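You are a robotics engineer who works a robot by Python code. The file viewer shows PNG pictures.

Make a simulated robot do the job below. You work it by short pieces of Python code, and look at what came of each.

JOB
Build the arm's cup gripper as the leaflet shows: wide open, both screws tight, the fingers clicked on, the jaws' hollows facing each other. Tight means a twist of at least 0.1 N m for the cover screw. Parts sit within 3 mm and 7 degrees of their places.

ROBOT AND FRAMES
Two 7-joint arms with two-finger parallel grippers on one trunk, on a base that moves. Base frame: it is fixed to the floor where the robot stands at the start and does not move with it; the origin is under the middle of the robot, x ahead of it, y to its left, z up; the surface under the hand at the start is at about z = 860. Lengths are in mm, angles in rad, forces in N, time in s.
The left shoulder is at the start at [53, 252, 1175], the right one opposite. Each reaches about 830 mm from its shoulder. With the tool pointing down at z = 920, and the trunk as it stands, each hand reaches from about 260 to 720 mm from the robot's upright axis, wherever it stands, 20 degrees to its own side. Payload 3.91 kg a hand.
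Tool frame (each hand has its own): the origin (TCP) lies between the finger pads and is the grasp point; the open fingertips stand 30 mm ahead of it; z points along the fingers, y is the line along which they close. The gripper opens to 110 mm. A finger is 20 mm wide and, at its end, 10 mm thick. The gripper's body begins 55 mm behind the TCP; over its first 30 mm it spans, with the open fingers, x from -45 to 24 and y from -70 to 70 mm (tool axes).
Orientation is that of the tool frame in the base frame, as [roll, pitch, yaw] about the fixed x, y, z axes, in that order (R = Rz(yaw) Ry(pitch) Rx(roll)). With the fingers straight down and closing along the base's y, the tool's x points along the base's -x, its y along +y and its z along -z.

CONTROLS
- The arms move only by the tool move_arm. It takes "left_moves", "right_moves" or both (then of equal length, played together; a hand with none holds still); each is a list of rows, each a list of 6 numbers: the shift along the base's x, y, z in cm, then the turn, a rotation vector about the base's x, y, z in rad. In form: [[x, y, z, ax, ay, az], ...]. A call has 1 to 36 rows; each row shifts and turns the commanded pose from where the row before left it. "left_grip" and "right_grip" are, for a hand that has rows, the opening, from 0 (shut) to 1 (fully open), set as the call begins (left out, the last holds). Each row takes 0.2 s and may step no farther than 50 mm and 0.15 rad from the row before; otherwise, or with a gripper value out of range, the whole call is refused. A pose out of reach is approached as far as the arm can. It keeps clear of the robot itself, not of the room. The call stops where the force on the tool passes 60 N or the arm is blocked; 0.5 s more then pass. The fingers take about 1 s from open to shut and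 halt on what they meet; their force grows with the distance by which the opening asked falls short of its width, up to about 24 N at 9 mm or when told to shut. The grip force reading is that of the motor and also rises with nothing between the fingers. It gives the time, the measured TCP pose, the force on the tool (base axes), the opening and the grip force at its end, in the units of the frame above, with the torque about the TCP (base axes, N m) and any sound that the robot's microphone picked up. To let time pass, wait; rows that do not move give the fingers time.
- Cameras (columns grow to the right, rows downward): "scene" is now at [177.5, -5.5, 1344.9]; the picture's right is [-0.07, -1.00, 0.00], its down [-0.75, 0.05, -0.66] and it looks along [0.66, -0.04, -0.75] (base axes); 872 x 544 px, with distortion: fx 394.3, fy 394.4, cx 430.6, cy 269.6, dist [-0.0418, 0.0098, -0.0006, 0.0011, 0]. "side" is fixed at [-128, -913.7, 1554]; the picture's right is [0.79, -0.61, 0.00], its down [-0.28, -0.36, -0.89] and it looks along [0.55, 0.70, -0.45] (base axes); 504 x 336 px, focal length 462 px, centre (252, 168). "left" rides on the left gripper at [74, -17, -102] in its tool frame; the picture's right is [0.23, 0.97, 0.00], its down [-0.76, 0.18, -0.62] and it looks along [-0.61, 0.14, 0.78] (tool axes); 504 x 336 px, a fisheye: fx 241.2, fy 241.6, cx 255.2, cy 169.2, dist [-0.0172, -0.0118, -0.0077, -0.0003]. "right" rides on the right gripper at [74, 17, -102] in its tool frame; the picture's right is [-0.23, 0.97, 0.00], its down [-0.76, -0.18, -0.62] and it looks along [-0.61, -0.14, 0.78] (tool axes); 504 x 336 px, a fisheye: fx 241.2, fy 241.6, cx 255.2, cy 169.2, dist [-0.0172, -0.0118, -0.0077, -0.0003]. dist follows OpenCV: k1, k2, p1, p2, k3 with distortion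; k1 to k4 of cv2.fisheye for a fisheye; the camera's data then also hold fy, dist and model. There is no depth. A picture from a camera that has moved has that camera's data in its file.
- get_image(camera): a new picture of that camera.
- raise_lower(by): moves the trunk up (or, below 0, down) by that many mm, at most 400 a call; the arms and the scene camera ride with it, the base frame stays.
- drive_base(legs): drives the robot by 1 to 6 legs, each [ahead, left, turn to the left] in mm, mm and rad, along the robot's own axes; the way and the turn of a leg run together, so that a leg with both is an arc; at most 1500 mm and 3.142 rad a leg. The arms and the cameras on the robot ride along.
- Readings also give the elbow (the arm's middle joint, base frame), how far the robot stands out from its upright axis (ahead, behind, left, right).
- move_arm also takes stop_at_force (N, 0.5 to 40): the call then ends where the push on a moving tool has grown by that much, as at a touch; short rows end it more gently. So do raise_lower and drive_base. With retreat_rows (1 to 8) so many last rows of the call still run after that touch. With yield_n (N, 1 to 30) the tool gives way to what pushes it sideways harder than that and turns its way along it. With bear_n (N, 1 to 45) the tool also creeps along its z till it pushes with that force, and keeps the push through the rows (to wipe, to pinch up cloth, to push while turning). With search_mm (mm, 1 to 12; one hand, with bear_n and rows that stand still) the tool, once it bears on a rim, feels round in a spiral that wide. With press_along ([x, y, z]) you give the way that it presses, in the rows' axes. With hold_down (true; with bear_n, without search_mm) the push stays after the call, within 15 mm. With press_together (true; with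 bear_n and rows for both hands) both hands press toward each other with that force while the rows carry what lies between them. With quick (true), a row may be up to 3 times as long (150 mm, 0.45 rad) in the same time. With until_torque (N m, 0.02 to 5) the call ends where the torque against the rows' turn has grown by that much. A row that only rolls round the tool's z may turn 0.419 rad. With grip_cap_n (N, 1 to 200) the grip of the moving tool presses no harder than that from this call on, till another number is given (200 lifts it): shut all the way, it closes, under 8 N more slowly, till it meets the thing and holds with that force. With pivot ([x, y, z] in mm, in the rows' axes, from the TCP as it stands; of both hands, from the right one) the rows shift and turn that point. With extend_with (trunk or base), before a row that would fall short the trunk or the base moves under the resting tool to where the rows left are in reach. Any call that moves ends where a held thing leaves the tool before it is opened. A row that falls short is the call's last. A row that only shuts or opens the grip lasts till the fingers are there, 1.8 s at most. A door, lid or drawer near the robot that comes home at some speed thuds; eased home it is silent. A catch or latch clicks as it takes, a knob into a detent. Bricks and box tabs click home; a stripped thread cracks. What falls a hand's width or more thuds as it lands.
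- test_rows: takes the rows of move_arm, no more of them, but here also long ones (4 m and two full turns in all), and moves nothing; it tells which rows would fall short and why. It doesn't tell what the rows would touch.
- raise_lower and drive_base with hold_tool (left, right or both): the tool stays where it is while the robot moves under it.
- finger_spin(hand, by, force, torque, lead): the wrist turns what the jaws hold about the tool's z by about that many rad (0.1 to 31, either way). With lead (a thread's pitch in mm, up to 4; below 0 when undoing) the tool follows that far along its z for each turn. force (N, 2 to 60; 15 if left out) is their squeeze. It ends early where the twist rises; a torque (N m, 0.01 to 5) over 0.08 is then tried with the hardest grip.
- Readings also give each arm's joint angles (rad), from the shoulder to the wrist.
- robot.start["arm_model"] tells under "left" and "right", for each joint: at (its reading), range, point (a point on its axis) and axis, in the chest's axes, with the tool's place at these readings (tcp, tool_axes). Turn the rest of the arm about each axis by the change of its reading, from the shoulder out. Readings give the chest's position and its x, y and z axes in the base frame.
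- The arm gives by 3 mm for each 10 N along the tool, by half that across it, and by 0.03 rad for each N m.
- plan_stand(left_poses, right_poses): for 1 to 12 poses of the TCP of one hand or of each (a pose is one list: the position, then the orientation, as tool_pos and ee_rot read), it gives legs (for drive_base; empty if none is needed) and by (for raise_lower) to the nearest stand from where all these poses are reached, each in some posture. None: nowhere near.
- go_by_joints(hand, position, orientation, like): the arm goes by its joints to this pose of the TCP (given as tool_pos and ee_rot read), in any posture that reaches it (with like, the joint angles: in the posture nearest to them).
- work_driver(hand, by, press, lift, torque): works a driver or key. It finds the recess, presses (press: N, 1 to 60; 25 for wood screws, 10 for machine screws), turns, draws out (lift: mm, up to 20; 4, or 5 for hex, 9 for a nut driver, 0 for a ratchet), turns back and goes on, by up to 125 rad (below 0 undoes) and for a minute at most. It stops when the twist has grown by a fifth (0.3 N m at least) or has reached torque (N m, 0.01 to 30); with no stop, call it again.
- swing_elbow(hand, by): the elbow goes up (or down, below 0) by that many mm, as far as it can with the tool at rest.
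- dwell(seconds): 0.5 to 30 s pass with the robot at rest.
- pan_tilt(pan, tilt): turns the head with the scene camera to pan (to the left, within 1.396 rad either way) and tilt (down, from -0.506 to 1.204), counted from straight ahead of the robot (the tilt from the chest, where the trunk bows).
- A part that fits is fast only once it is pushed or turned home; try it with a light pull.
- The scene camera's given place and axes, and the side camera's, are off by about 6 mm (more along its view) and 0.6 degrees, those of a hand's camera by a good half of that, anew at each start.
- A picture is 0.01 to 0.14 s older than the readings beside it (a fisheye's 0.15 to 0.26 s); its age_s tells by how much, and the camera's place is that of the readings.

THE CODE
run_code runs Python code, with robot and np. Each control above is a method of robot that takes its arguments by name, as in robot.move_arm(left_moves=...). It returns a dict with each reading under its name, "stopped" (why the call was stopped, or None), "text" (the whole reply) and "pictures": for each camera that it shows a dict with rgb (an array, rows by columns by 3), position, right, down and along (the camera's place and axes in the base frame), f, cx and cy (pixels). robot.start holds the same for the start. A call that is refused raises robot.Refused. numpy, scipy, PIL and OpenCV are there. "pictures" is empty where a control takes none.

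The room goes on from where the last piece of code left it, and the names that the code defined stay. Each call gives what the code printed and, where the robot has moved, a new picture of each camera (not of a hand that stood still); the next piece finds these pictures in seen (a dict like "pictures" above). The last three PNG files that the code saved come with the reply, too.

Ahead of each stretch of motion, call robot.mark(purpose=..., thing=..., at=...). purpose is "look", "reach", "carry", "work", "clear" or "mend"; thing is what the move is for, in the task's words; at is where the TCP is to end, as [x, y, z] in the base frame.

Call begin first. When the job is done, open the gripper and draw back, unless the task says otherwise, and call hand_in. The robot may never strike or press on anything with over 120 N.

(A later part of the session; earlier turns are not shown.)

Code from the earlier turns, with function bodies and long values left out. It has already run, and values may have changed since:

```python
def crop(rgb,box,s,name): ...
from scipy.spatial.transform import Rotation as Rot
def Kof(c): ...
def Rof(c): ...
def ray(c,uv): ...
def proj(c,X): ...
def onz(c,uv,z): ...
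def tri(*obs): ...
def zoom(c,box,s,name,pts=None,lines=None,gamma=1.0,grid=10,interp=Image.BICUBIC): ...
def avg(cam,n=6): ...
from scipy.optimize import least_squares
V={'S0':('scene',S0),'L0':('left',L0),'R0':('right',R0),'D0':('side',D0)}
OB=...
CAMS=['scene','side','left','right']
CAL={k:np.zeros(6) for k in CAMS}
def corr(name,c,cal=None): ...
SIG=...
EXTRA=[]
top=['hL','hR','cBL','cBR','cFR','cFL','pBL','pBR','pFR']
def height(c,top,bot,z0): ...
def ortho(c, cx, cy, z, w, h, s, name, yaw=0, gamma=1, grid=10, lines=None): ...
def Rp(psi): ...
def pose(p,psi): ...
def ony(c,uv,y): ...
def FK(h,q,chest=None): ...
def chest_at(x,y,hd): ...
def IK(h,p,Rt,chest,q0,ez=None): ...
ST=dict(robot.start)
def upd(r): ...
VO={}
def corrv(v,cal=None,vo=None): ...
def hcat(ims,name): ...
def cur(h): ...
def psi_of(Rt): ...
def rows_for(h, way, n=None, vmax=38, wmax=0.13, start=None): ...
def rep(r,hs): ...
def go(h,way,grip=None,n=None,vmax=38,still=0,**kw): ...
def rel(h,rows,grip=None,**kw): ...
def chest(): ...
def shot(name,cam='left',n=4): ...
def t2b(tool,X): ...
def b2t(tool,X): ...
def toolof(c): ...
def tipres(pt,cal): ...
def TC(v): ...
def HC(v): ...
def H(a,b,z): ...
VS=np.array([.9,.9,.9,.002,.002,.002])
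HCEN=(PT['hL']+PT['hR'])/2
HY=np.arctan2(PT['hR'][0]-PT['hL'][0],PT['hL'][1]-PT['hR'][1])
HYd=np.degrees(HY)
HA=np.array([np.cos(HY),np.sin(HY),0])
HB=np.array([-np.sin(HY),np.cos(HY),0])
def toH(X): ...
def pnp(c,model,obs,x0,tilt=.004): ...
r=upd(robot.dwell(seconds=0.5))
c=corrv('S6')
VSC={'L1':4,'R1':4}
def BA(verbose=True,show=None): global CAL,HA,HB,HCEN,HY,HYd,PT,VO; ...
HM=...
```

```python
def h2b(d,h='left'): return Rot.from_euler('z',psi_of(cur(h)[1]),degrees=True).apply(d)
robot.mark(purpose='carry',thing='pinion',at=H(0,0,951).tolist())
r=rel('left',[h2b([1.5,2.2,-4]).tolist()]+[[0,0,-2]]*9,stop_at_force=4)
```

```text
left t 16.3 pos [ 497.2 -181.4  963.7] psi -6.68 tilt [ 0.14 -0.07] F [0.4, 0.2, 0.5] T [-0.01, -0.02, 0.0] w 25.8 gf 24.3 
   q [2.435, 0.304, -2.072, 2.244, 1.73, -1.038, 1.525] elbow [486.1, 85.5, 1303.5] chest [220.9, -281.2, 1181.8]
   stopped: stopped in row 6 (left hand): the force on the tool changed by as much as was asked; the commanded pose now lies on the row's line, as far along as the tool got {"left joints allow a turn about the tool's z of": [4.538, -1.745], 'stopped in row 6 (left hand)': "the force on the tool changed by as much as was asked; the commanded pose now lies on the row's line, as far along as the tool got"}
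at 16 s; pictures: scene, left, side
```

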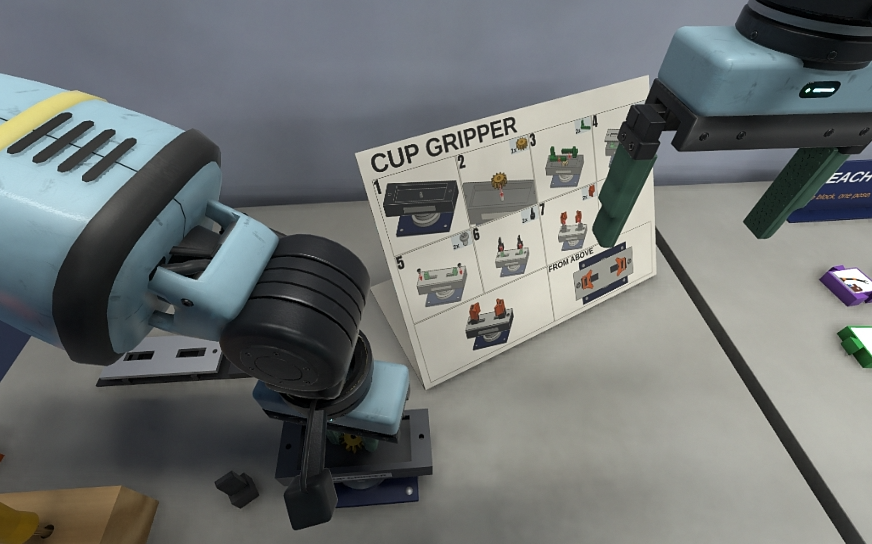

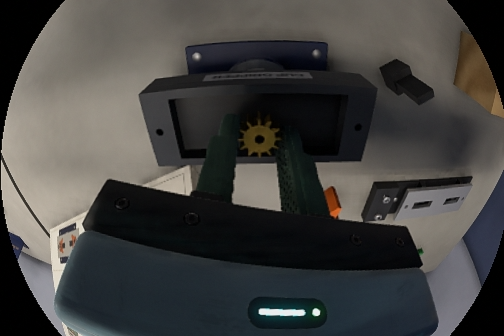

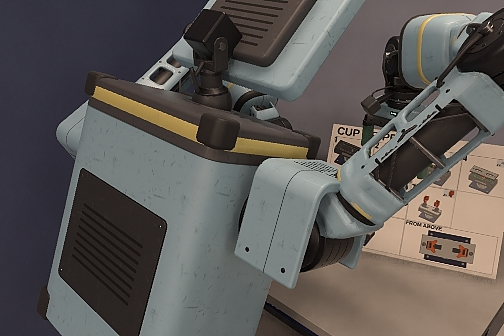

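```python
def blob(c,uv,r=6,dark=True):
    g=np.asarray(c['rgb'],float).mean(2);uv=np.array(uv,float)
    for it in range(4):
        x0,y0=np.round(uv).astype(int);yy,xx=np.mgrid[y0-r:y0+r+1,x0-r:x0+r+1];w=g[yy,xx]*(1 if dark else -1)
        d=np.hypot(xx-uv[0],yy-uv[1]);bg=np.median(w[(d>r-1.5)&(d<=r)]);lo=w[d<r].min()
        m=np.clip((bg-w)/(bg-lo)*1.6-.3,0,1)*(d<r);uv=np.array([(m*xx).sum(),(m*yy).sum()])/m.sum()
    return uv
from scipy.ndimage import map_coordinates,gaussian_filter
def rect(a0,a1,b0,b1,z=0): 
    P_=[(a0,b0,z),(a1,b0,z),(a1,b1,z),(a0,b1,z)];return [(P_[i],P_[(i+1)%4]) for i in range(4)]
def circ(a,b,r,z=0,n=12):
    P_=[(a+r*np.cos(t),b+r*np.sin(t),z) for t in np.arange(n+1)*2*np.pi/n];return list(zip(P_[:-1],P_[1:]))
def Tx(x,M): return (Rot.from_rotvec([x[4],x[5],0])*Rot.from_rotvec([0,0,x[3]])).apply(np.array(M,float))+x[:3]
def edgefit(cs,segs,x0,sig=(20,20,20,.2,.004,.004),rng=(4,3,2,1.5,1.5),thr=.03,step=1.5,quiet=False,mask=None):
    # fits pose x=(x,y,z,yaw,rx,ry) of a wire model to picture edges
    cs=cs if isinstance(cs,list) else [cs]; x0=np.array(x0,float);x=x0.copy();M=[];Dv=[]
    for a,b in segs:
        a=np.array(a,float);b=np.array(b,float);l=np.linalg.norm(b-a);n=max(1,int(l/step))
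        for t in (np.arange(n)+.5)/n: M.append(a+t*(b-a));Dv.append((b-a)/l)
    M=np.array(M);Dv=np.array(Dv)
    G=[np.log(gaussian_filter(np.asarray(c['rgb'],float),(.5,.5,0))+150) for c in cs]
    for rr in rng:
        dat=[]
        for c,g in zip(cs,G):
            p=proj(c,Tx(x,M));t=proj(c,Tx(x,M+.2*Dv))-p;t/=np.linalg.norm(t,axis=1)[:,None];nn=np.c_[-t[:,1],t[:,0]]
            ss=np.arange(-rr,rr+.01,.125);Q=p[:,None]+ss[None,:,None]*nn[:,None]
            sm=lambda Q:np.stack([map_coordinates(g[...,k],[Q[...,1],Q[...,0]],order=3,mode='nearest') for k in range(3)],-1)
            gr=np.linalg.norm(sm(Q+.5*nn[:,None])-sm(Q-.5*nn[:,None]),axis=-1);i=gr.argmax(1)
            ok=(i>0)&(i<len(ss)-1)&(gr.max(1)>thr)
            if mask is not None: ok&=mask(c,p)
            dat.append((c,ok,(p+ss[i][:,None]*nn)[ok],nn[ok]))
        f=lambda x:np.concatenate([((proj(c,Tx(x,M[ok]))-q)*nn).sum(1)/.3 for c,ok,q,nn in dat if ok.any()]+[np.tile((x-x0)/sig/3,18)])
        s=least_squares(f,x,loss='cauchy',x_scale=[1,1,1,.02,.02,.02]);x=s.x
    e=s.fun[:-108]*.3
    if not quiet: print('fit',x[:3],np.degrees(x[3:]),'n',len(e),'/',len(M)*len(cs),'med %.2f'%np.median(abs(e)))
    return x
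def wire(c,segs,x): return [proj(c,Tx(x,np.linspace(a,b,8))) for a,b in segs]
HS=rect(-28.8,28.8,-75.9,75.9)+rect(-22.7,22.7,-55.8,55.8)+circ(0,67,2.5)+circ(0,-67,2.5)
def housing(v,segs=None,z=0):
    p,Rt=toolof(V[v][1]);d=Rt.inv().apply(HCEN+[0,0,z]-p)*[-1,1,-1]
    return edgefit(HC(v),segs or HS,np.r_[d,HY-np.radians(psi_of(Rt)),0,0])
housing('L6')
c=shot('L7');x=housing('L7');print(blob(c,(259,139),8),blob(V['L6'][1],(259,139),8))
zoom(c,(120,50,400,210),5.6,'a.png',grid=10,gamma=.6,lines=wire(HC('L7'),HS,x))
c=shot('S7','scene');zoom(c,(325,420,385,465),20,'c.png',grid=5,gamma=.6,pts=proj(c,[H(0,0,z) for z in (930,941)]));print(blob(c,(421,436),5),proj(c,PT['hR']))
```

```text
fit [  0.7    2.41 -40.23] [15.08 -0.1  -0.26] n 441 / 510 med 0.13
fit [ -2.89  -0.38 -32.88] [15.03 -0.09 -0.13] n 406 / 510 med 0.13
[259.07 138.96] [259.07 138.96]
[420.93 435.83] [420.94 436.21]
at 16 s; pictures: a.png, c.png
```

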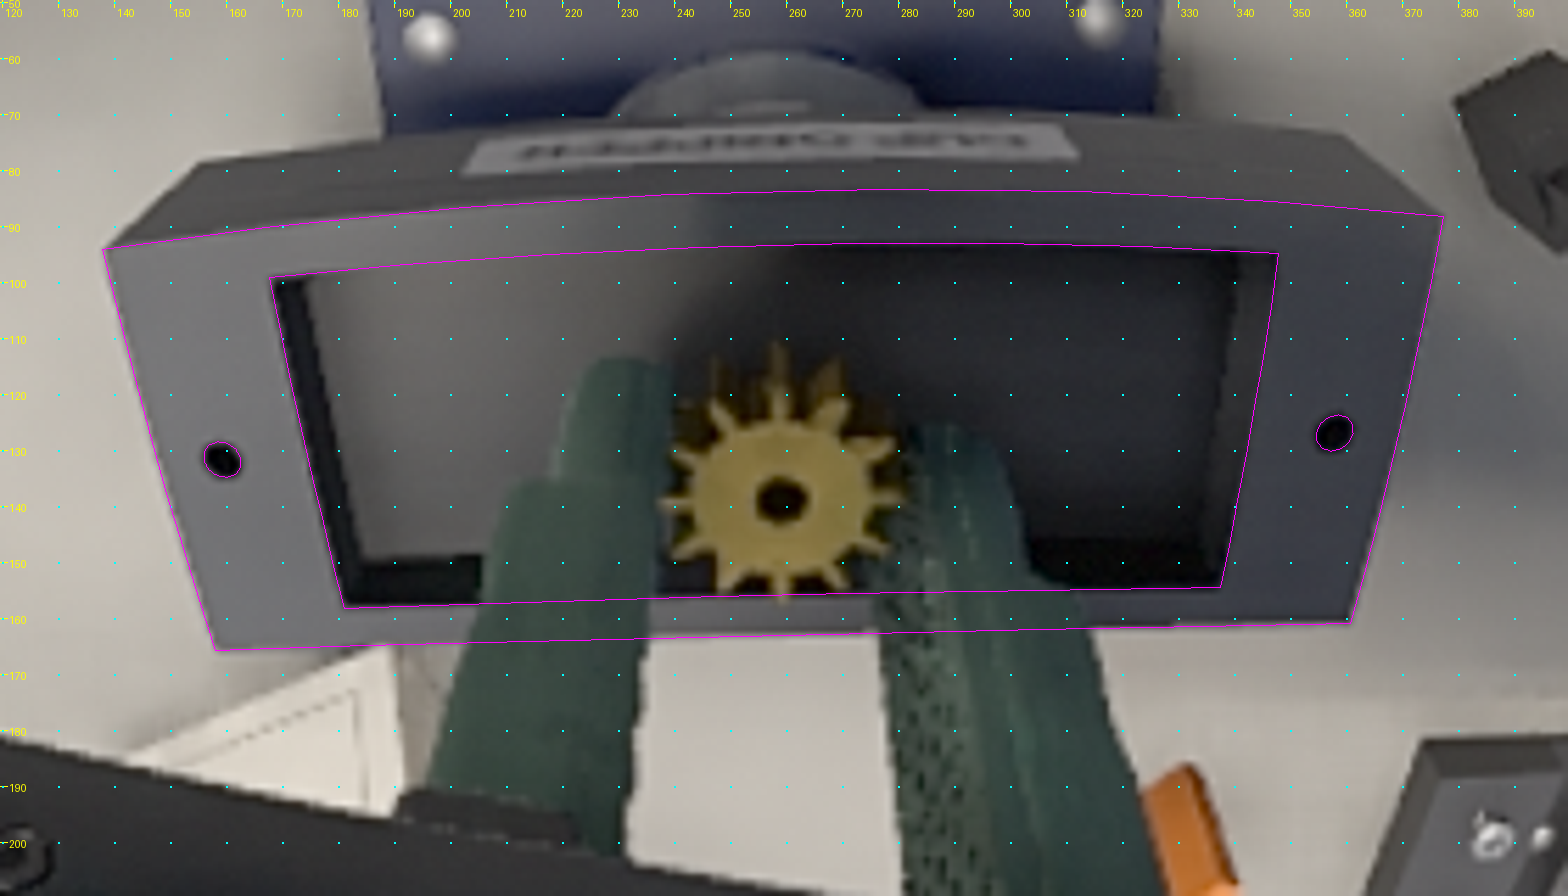

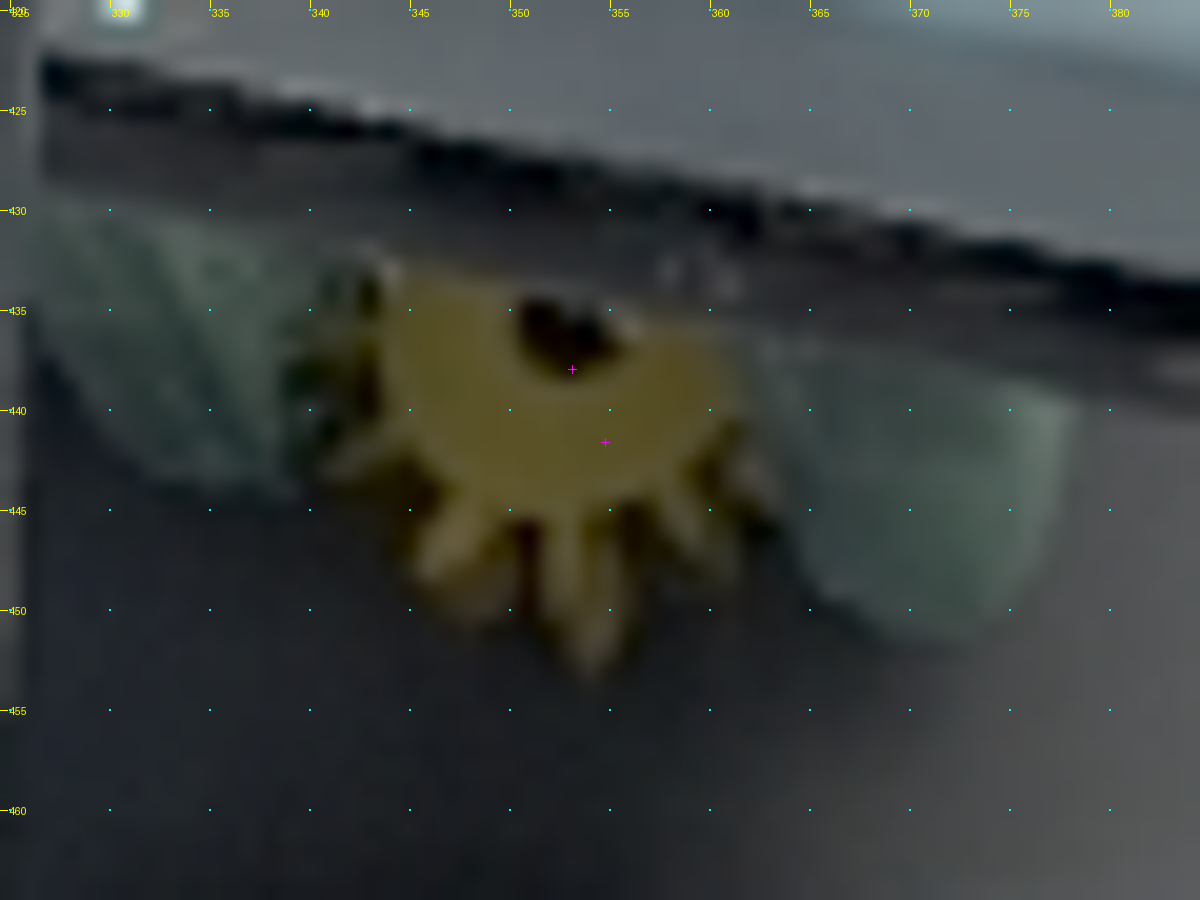

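```python
r=rel('left',[h2b([-2.2,-0.7,0]).tolist(),[0,0,0],[0,0,0]])
c=shot('L8');x=housing('L8')
```

```text
left t 17.3 pos [ 494.8 -181.7  964.2] psi -6.68 tilt [ 0.14 -0.07] F [-0.3, 0.1, 0.7] T [0.01, -0.01, 0.01] w 25.8 gf 24.1 
   q [2.435, 0.302, -2.072, 2.255, 1.726, -1.037, 1.538] elbow [486.1, 85.5, 1303.5] chest [221.0, -281.2, 1181.8]
   stopped: None {'left_mean force': [-0.03, 0.33, -0.86], 'right_mean force': [0.11, 0.08, 0.17], "left joints allow a turn about the tool's z of": [4.538, -1.745]}
fit [ -0.63  -0.   -32.72] [15.12 -0.01 -0.25] n 443 / 510 med 0.13
at 17 s; pictures: scene, left, side
```

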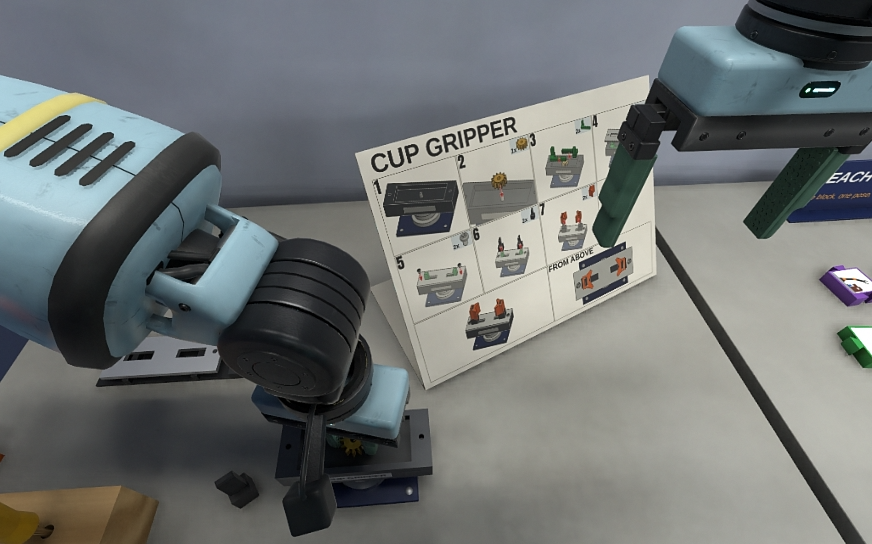

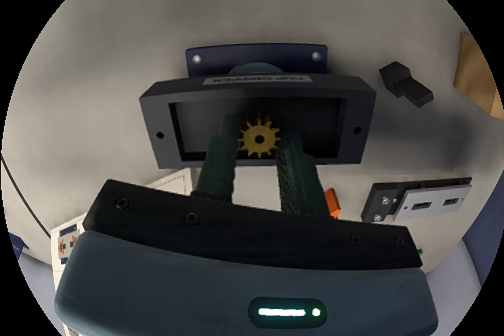

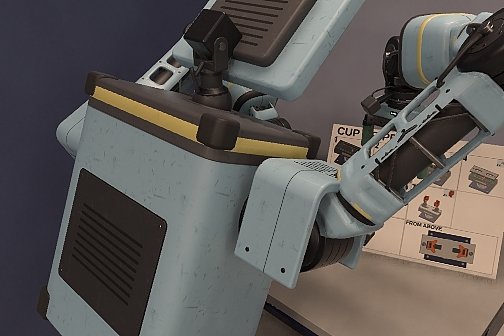

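```python
r=rel('left',[[0,0,-2]]*8,stop_at_force=5)
c=shot('L9');x=housing('L9');zoom(c,(120,50,400,210),5.6,'a.png',grid=10,gamma=.6)
```

```text
left t 19.4 pos [ 494.5 -181.2  952.9] psi -6.68 tilt [ 0.14 -0.07] F [0.3, 1.1, 0.9] T [0.01, 0.0, -0.02] w 25.8 gf 24.0 
   q [2.412, 0.291, -2.087, 2.248, 1.693, -1.026, 1.552] elbow [492.9, 83.5, 1300.0] chest [221.0, -281.2, 1181.8]
   stopped: stopped in row 8 (left hand): the force on the tool changed by as much as was asked; the commanded pose now lies on the row's line, as far along as the tool got {"left joints allow a turn about the tool's z of": [4.538, -1.745], 'stopped in row 8 (left hand)': "the force on the tool changed by as much as was asked; the commanded pose now lies on the row's line, as far along as the tool got"}
fit [ -0.35   0.59 -21.67] [15.04 -0.01 -0.2 ] n 437 / 510 med 0.13
at 19 s; pictures: scene, left, side, a.png
```

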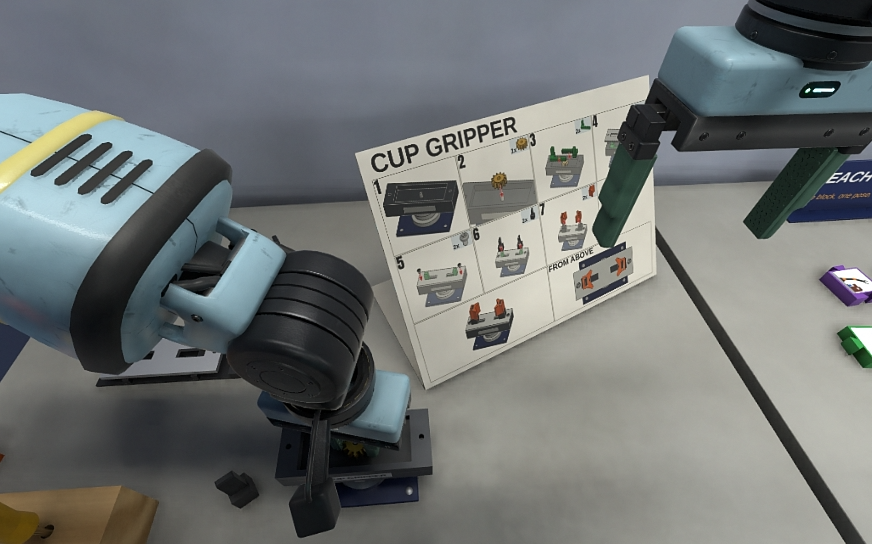

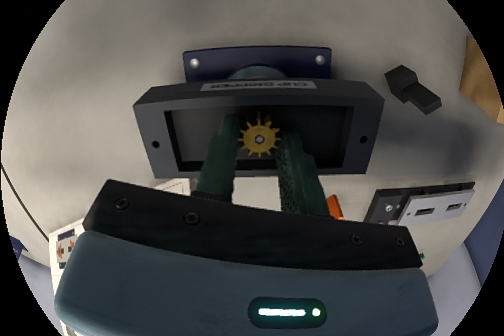

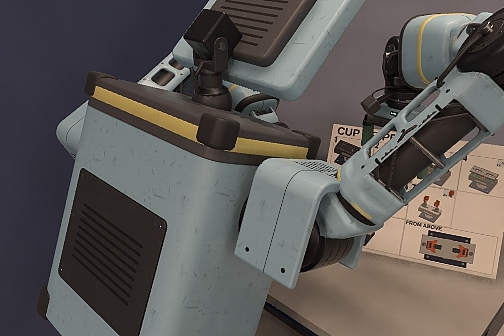

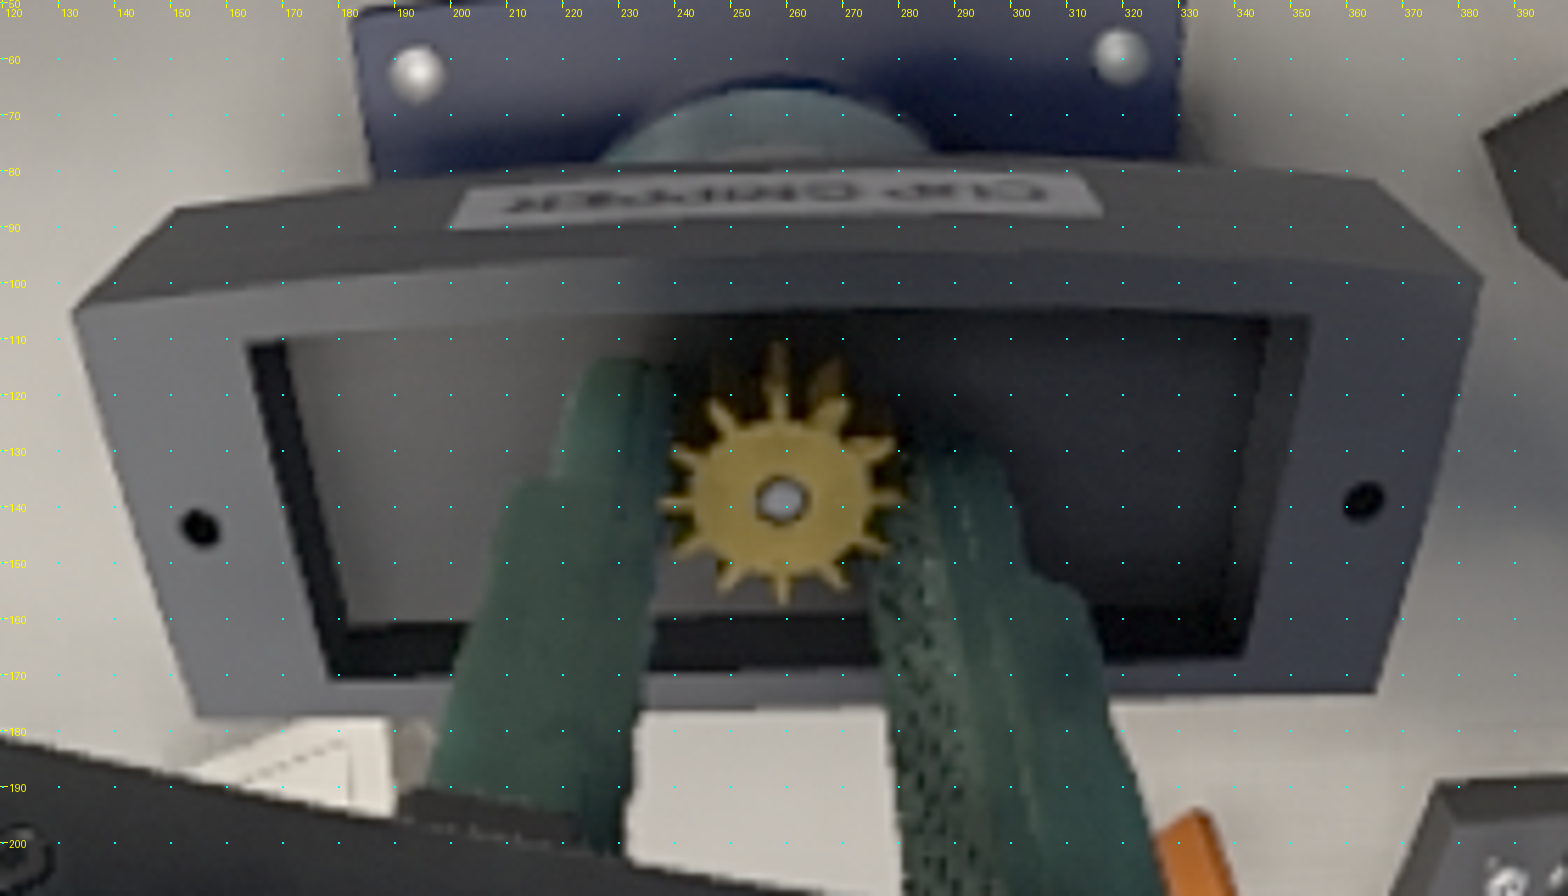

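```python
robot.mark(purpose='clear',thing='pinion',at=H(0,0,985).tolist())
r=rel('left',[[0,0,0]],grip=34/110)
pa=PT['postA']
robot.mark(purpose='reach',thing='first rack',at=[pa[0],pa[1],902])
r=go('left',[(H(0,0,980),None),((540,-120,1005),-15),((690,-45,975),-42),((pa[0]-6,pa[1]+3,950),-49),((pa[0],pa[1],932),-49.6)],still=2)
c=shot('L10');cs=shot('S10','scene')
zz=cur('left')[0][2]
hcat([zoom(c,(140,50,340,190),4.5,None,grid=10,gamma=.7,pts=[proj(c,pa)]),ortho(HC('L10'),0,-25,869-zz,100,70,7,None,grid=5,gamma=.7)],'a.png')
ortho(cs,HCEN[0],HCEN[1],930,164,70,9.5,'c.png',yaw=HY,grid=5,gamma=.7)
```

```text
left t 20.0 pos [ 494.9 -182.7  951.9] psi -6.68 tilt [ 0.14 -0.07] F [-0.1, 0.8, 1.3] T [0.0, 0.01, 0.0] w 33.7 gf 0.1 
   q [2.412, 0.29, -2.087, 2.248, 1.693, -1.026, 1.553] elbow [492.9, 83.5, 1300.0] chest [221.0, -281.2, 1181.8]
   stopped: None {'left_mean force': [0.22, 0.15, 0.02], 'right_mean force': [0.16, 0.34, 0.07], "left joints allow a turn about the tool's z of": [4.538, -1.745]}
left t 22.9 pos [768.5 -71.4 932.8] psi -49.37 tilt [ 0.06 -0.07] F [0.5, -0.1, 0.7] T [0.0, 0.01, 0.0] w 33.7 gf 0.1 
   q [2.11, 0.284, -2.016, 1.148, 1.869, -1.265, -0.218] elbow [518.0, 85.9, 1205.5] chest [220.9, -281.2, 1182.2]
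   stopped: None {'left_mean force': [0.5, -0.11, -0.64], 'right_mean force': [0.32, -0.25, -0.26], "left joints allow a turn about the tool's z of": [2.793, -3.316]}
at 23 s; pictures: scene, left, side, a.png, c.png
```

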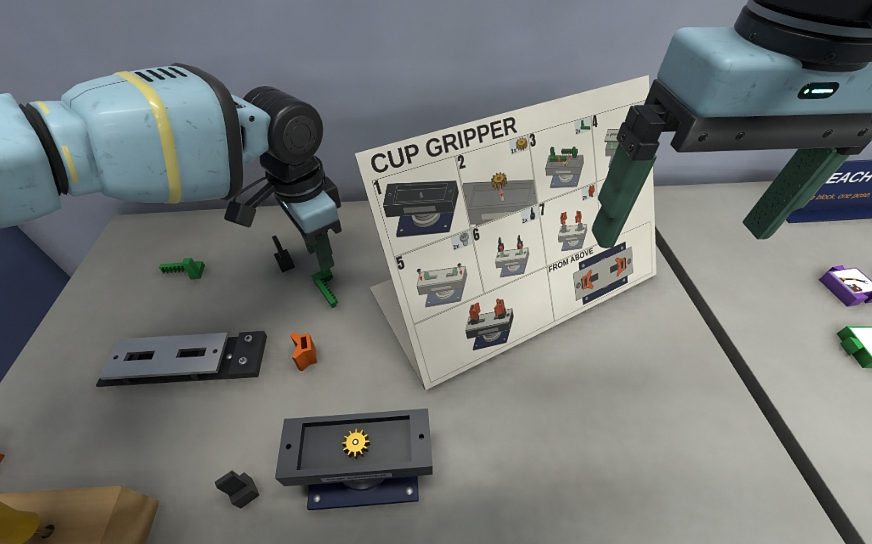

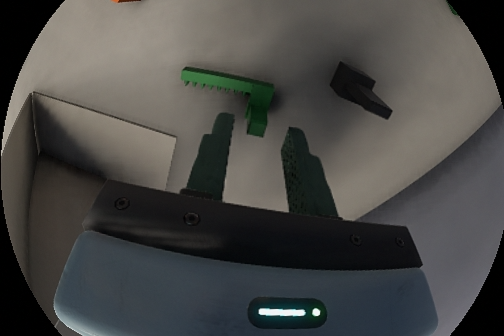

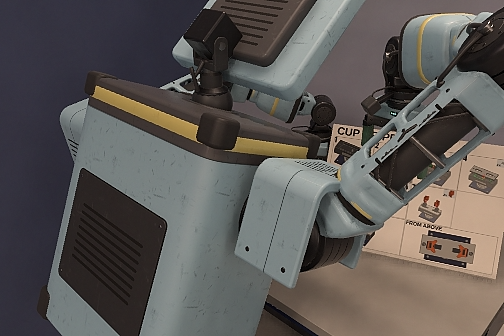

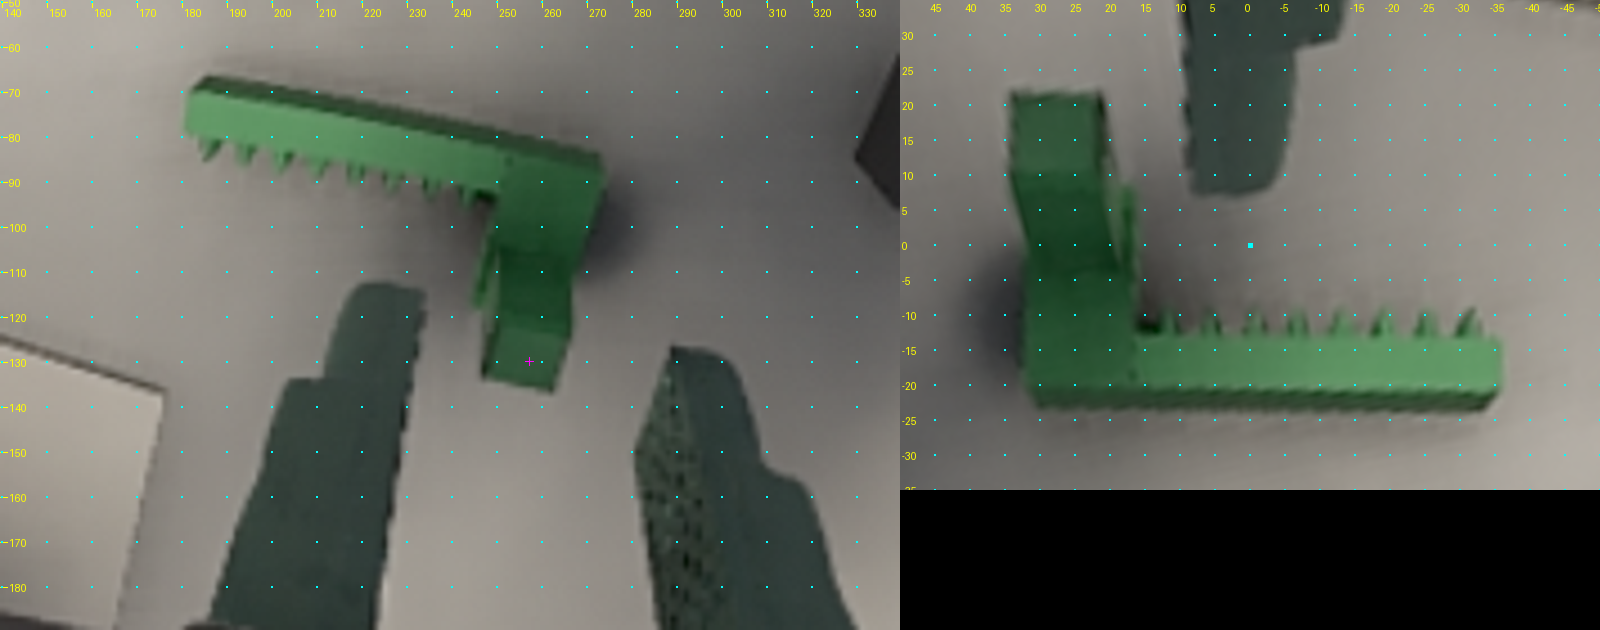

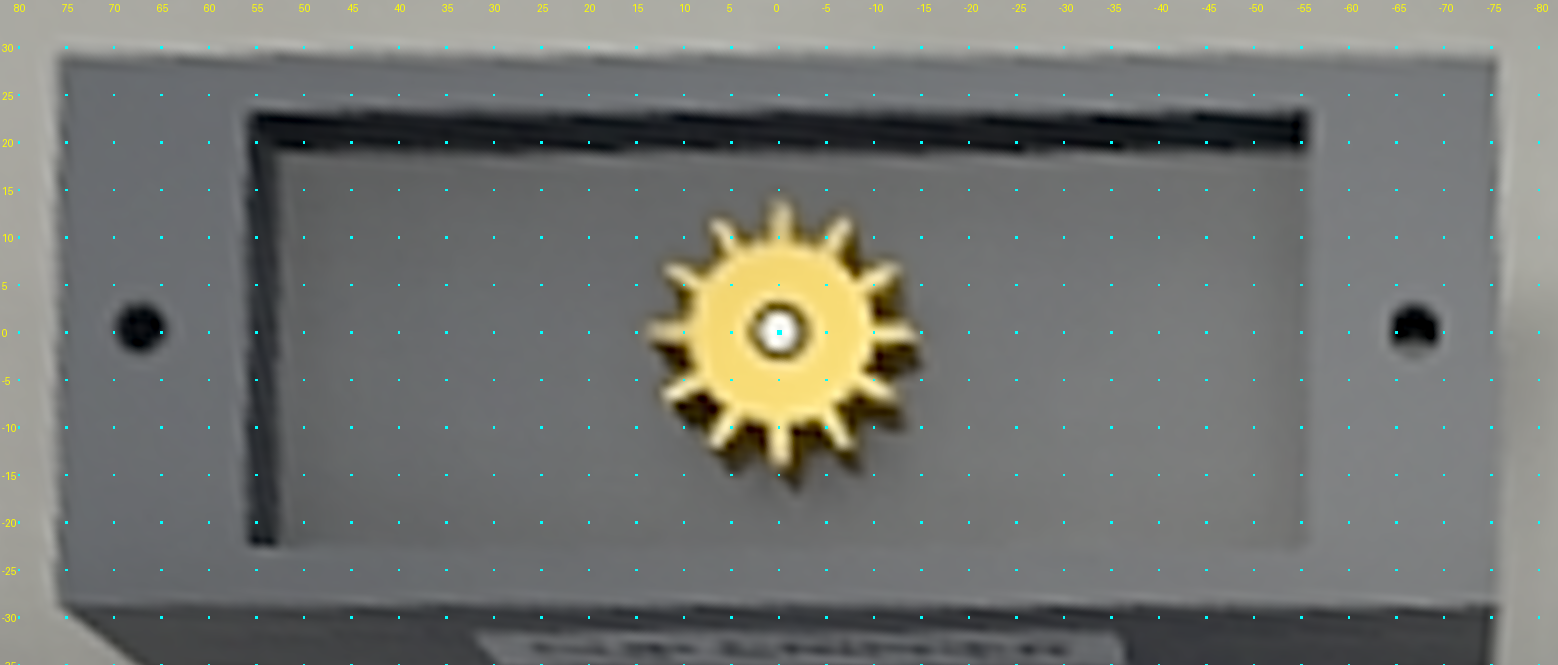

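```python
def poly(P_,z=0,close=False):
    P_=[tuple(p)+((z,) if len(p)==2 else ()) for p in P_]
    return list(zip(P_,P_[1:]+P_[:1])) if close else list(zip(P_[:-1],P_[1:]))
RK=poly([(0,8),(-22.3,8),(-22.3,-60.3),(-14.5,-60.3)])+poly([(-22.3,8),(-22.3,-60.3)],-10)+rect(-6,6,-6,6,24)
x=edgefit(HC('L10'),RK,[2,-.5,-63.5,0,0,0])
zoom(V['L10'][1],(170,55,290,145),12,'a.png',gamma=.7,lines=wire(HC('L10'),RK,x),pts=proj(HC('L10'),Tx(x,[(-10.3,-k*6.283,0) for k in range(2,10)])))
zoom(V['L10'][1],(320,55,400,125),12,'b.png',gamma=.5)
```

```text
fit [  1.84  -0.89 -63.76] [-0.57 -0.09  0.1 ] n 136 / 141 med 0.13
at 23 s; pictures: a.png, b.png
```

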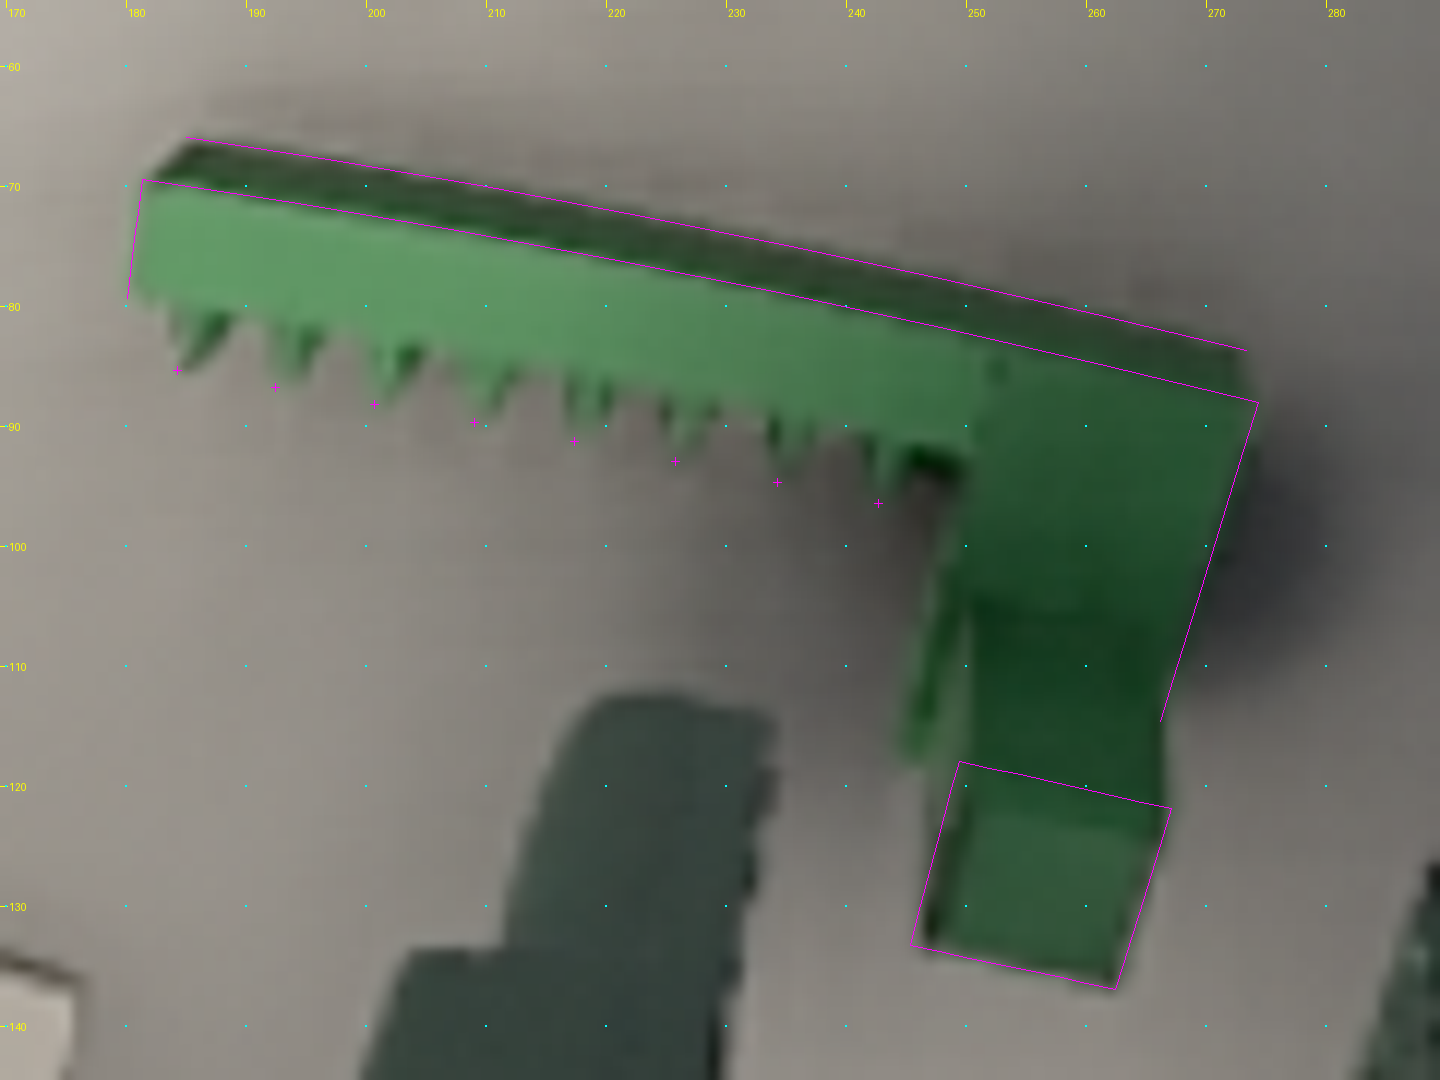

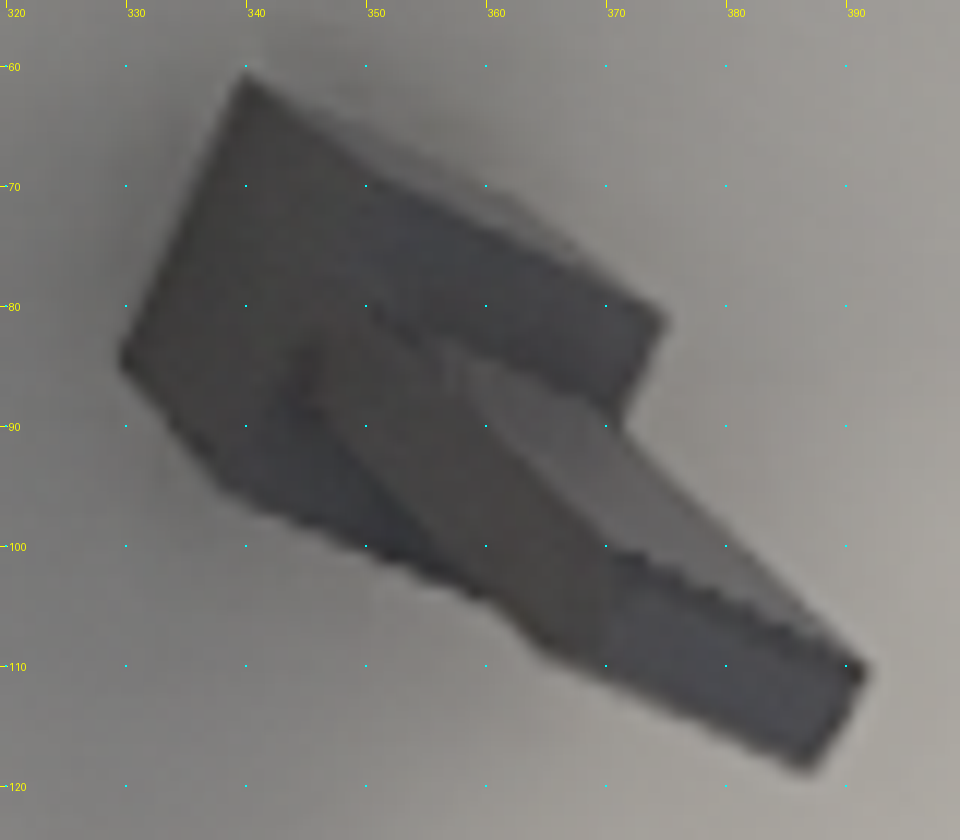

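```python
def relh(d,dpsi=0,n=3,still=0,**kw):
    w=np.array({1:[1],2:[.5,.5],3:[.35,.45,.2],4:[.25,.35,.25,.15]}[n]);D_=np.r_[h2b(d),0,0,np.radians(dpsi)]
    return rel('left',[(D_*k).tolist() for k in w]+[[0,0,0]]*still,**kw)
r=relh([1.8,-1.2,-30.5],-0.57)
r=rel('left',[[0,0,0]],grip=0)
assert 8<ST['left_width']<14
c=shot('L11')
robot.mark(purpose='carry',thing='first rack',at=H(0,47.1,964).tolist())
p=cur('left')[0]
r=go('left',[(p+[-4,3,40],-49),((690,-45,985),-35),((530,-115,1005),2),(H(0,47.1,994),HYd),(H(0,47.1,980),HYd)],still=2,vmax=34)
c=shot('L12');xh=housing('L12');xr=edgefit(HC('L12'),RK[:4],[0,.3,-33,0,0,0])
zoom(c,(90,50,370,210),5.6,'a.png',grid=10,gamma=.6,lines=wire(HC('L12'),RK,xr)+wire(HC('L12'),HS,xh))
```

```text
left t 23.9 pos [771.  -74.4 904.2] psi -49.88 tilt [ 0.1  -0.11] F [-0.2, 1.0, 1.5] T [0.0, 0.01, 0.0] w 33.7 gf 0.0 
   q [2.053, 0.265, -2.016, 1.115, 1.838, -1.23, -0.229] elbow [520.9, 78.8, 1187.2] chest [220.9, -281.2, 1182.2]
   stopped: None {"left joints allow a turn about the tool's z of": [2.793, -3.316]}
left t 24.6 pos [770.9 -74.5 904.1] psi -49.88 tilt [ 0.1  -0.11] F [-0.9, -0.2, 0.6] T [0.03, -0.03, 0.02] w 11.2 gf 23.2 
   q [2.053, 0.265, -2.016, 1.115, 1.838, -1.23, -0.229] elbow [520.9, 78.8, 1187.2] chest [220.9, -281.2, 1182.2]
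   stopped: None {'left_mean force': [-0.18, 0.17, 0.05], 'right_mean force': [-0.04, 0.1, -0.01], "left joints allow a turn about the tool's z of": [2.793, -3.316]}
left t 27.7 pos [ 487.6 -136.3  978.6] psi 8.11 tilt [-0.31  0.3 ] F [-1.0, 0.1, -0.3] T [0.03, 0.0, 0.03] w 11.2 gf 24.0 
   q [2.498, 0.464, -2.112, 2.344, 1.745, -1.047, 1.702] elbow [455.3, 133.9, 1315.0] chest [220.8, -281.3, 1182.0]
   stopped: None {'left_mean force': [0.08, 0.16, -0.41], 'right_mean force': [0.36, 0.33, -0.18], "left joints allow a turn about the tool's z of": [4.712, -1.745]}
fit [  1.02 -45.24 -47.86] [ 0.31  0.21 -0.94] n 403 / 510 med 0.13
fit [ -1.63  -0.23 -32.95] [-0.03 -0.02  0.29] n 105 / 109 med 0.13
at 28 s; pictures: scene, left, side, a.png
```

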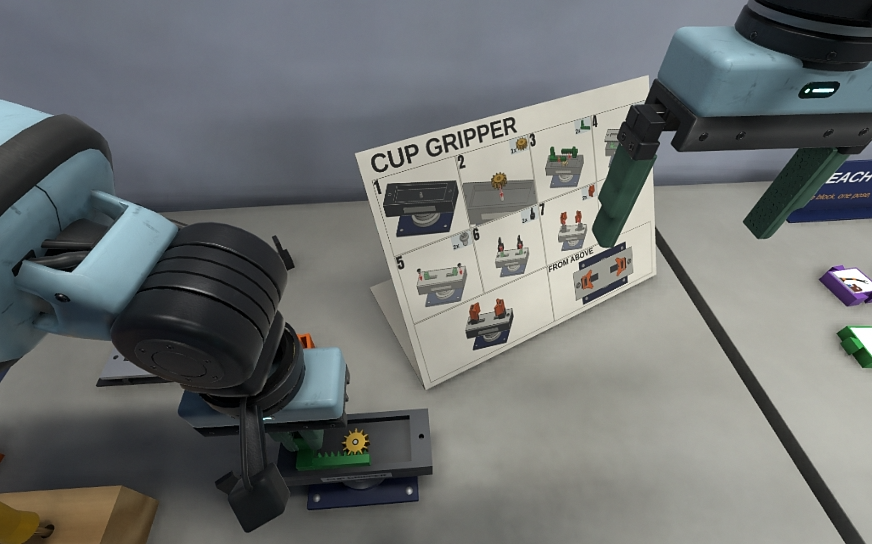

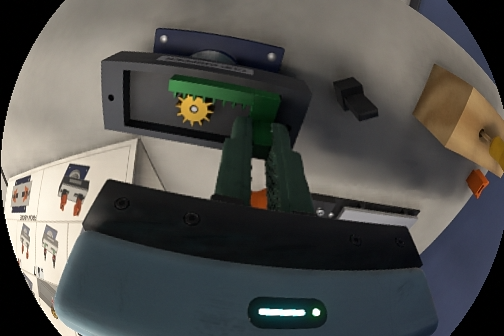

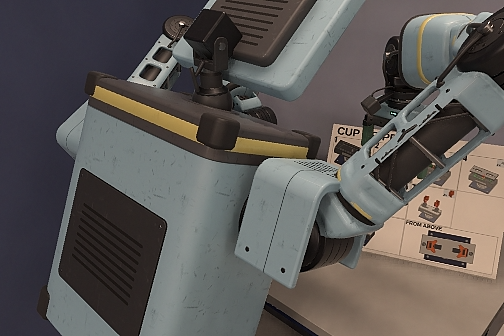

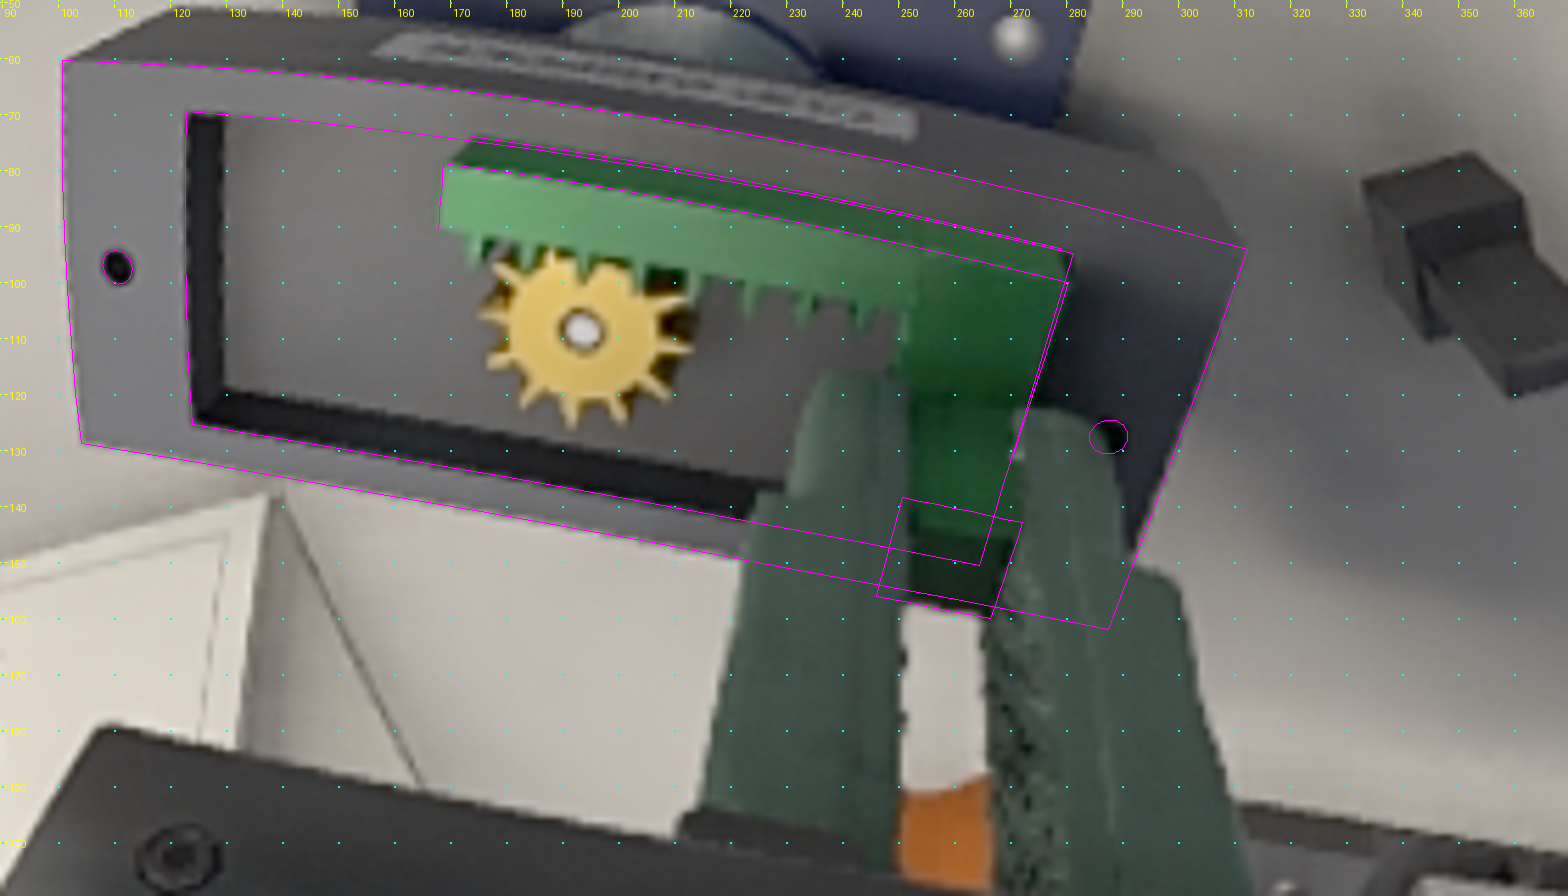

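```python
def inframe(c,x):
    Rr=Rot.from_rotvec([x[4],x[5],0])*Rot.from_rotvec([0,0,x[3]]);c=dict(c)
    c['position']=Rr.inv().apply(c['position']-x[:3])
    for k in ('right','down','along'): c[k]=Rr.inv().apply(c[k])
    return c
def sceneH(v,segs=None,z=0):
    c=corrv(v);x=edgefit(c,segs or HS,np.r_[HCEN+[0,0,z],HY,0,0],sig=(2,2,.3,.004,.0005,.0005),rng=(2,1.5,1.5));return inframe(c,x)
def relpose(xa,xb):
    Ra,Rb=[Rot.from_rotvec([x[4],x[5],0])*Rot.from_rotvec([0,0,x[3]]) for x in (xa,xb)]
    e=(Ra.inv()*Rb).as_euler('zxy');return np.r_[Ra.inv().apply(xb[:3]-xa[:3]),e]
shot('S12','scene');cs=sceneH('S12');ch=inframe(HC('L12'),xh)
x0=relpose(xh,xr);print(x0[:3],np.degrees(x0[3:]))
x=edgefit([ch,cs],RK[:4],x0,rng=(2,1.5,1.5))
teeth=[((-14.5,-k*6.283,0),(-10.5,-k*6.283,0)) for k in range(2,10)]
zoom(cs,(275,405,435,490),10,'a.png',gamma=.6,lines=wire(cs,RK[:4]+teeth,x))
ortho(ch,0,15,x[2],100,70,14,'b.png',grid=5,gamma=.7,lines=[Tx(x,s)[:,:2] for s in RK[:3]+teeth])
```

```text
fit [ 495.2  -181.82  931.06] [ 8.36 -0.   -0.01] n 332 / 510 med 0.13
[-2.17 45.08 14.79] [-0.34 -0.22  1.23]
fit [-4.43 43.47 21.6 ] [-0.41 -0.19  1.33] n 197 / 218 med 0.16
at 28 s; pictures: a.png, b.png
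```

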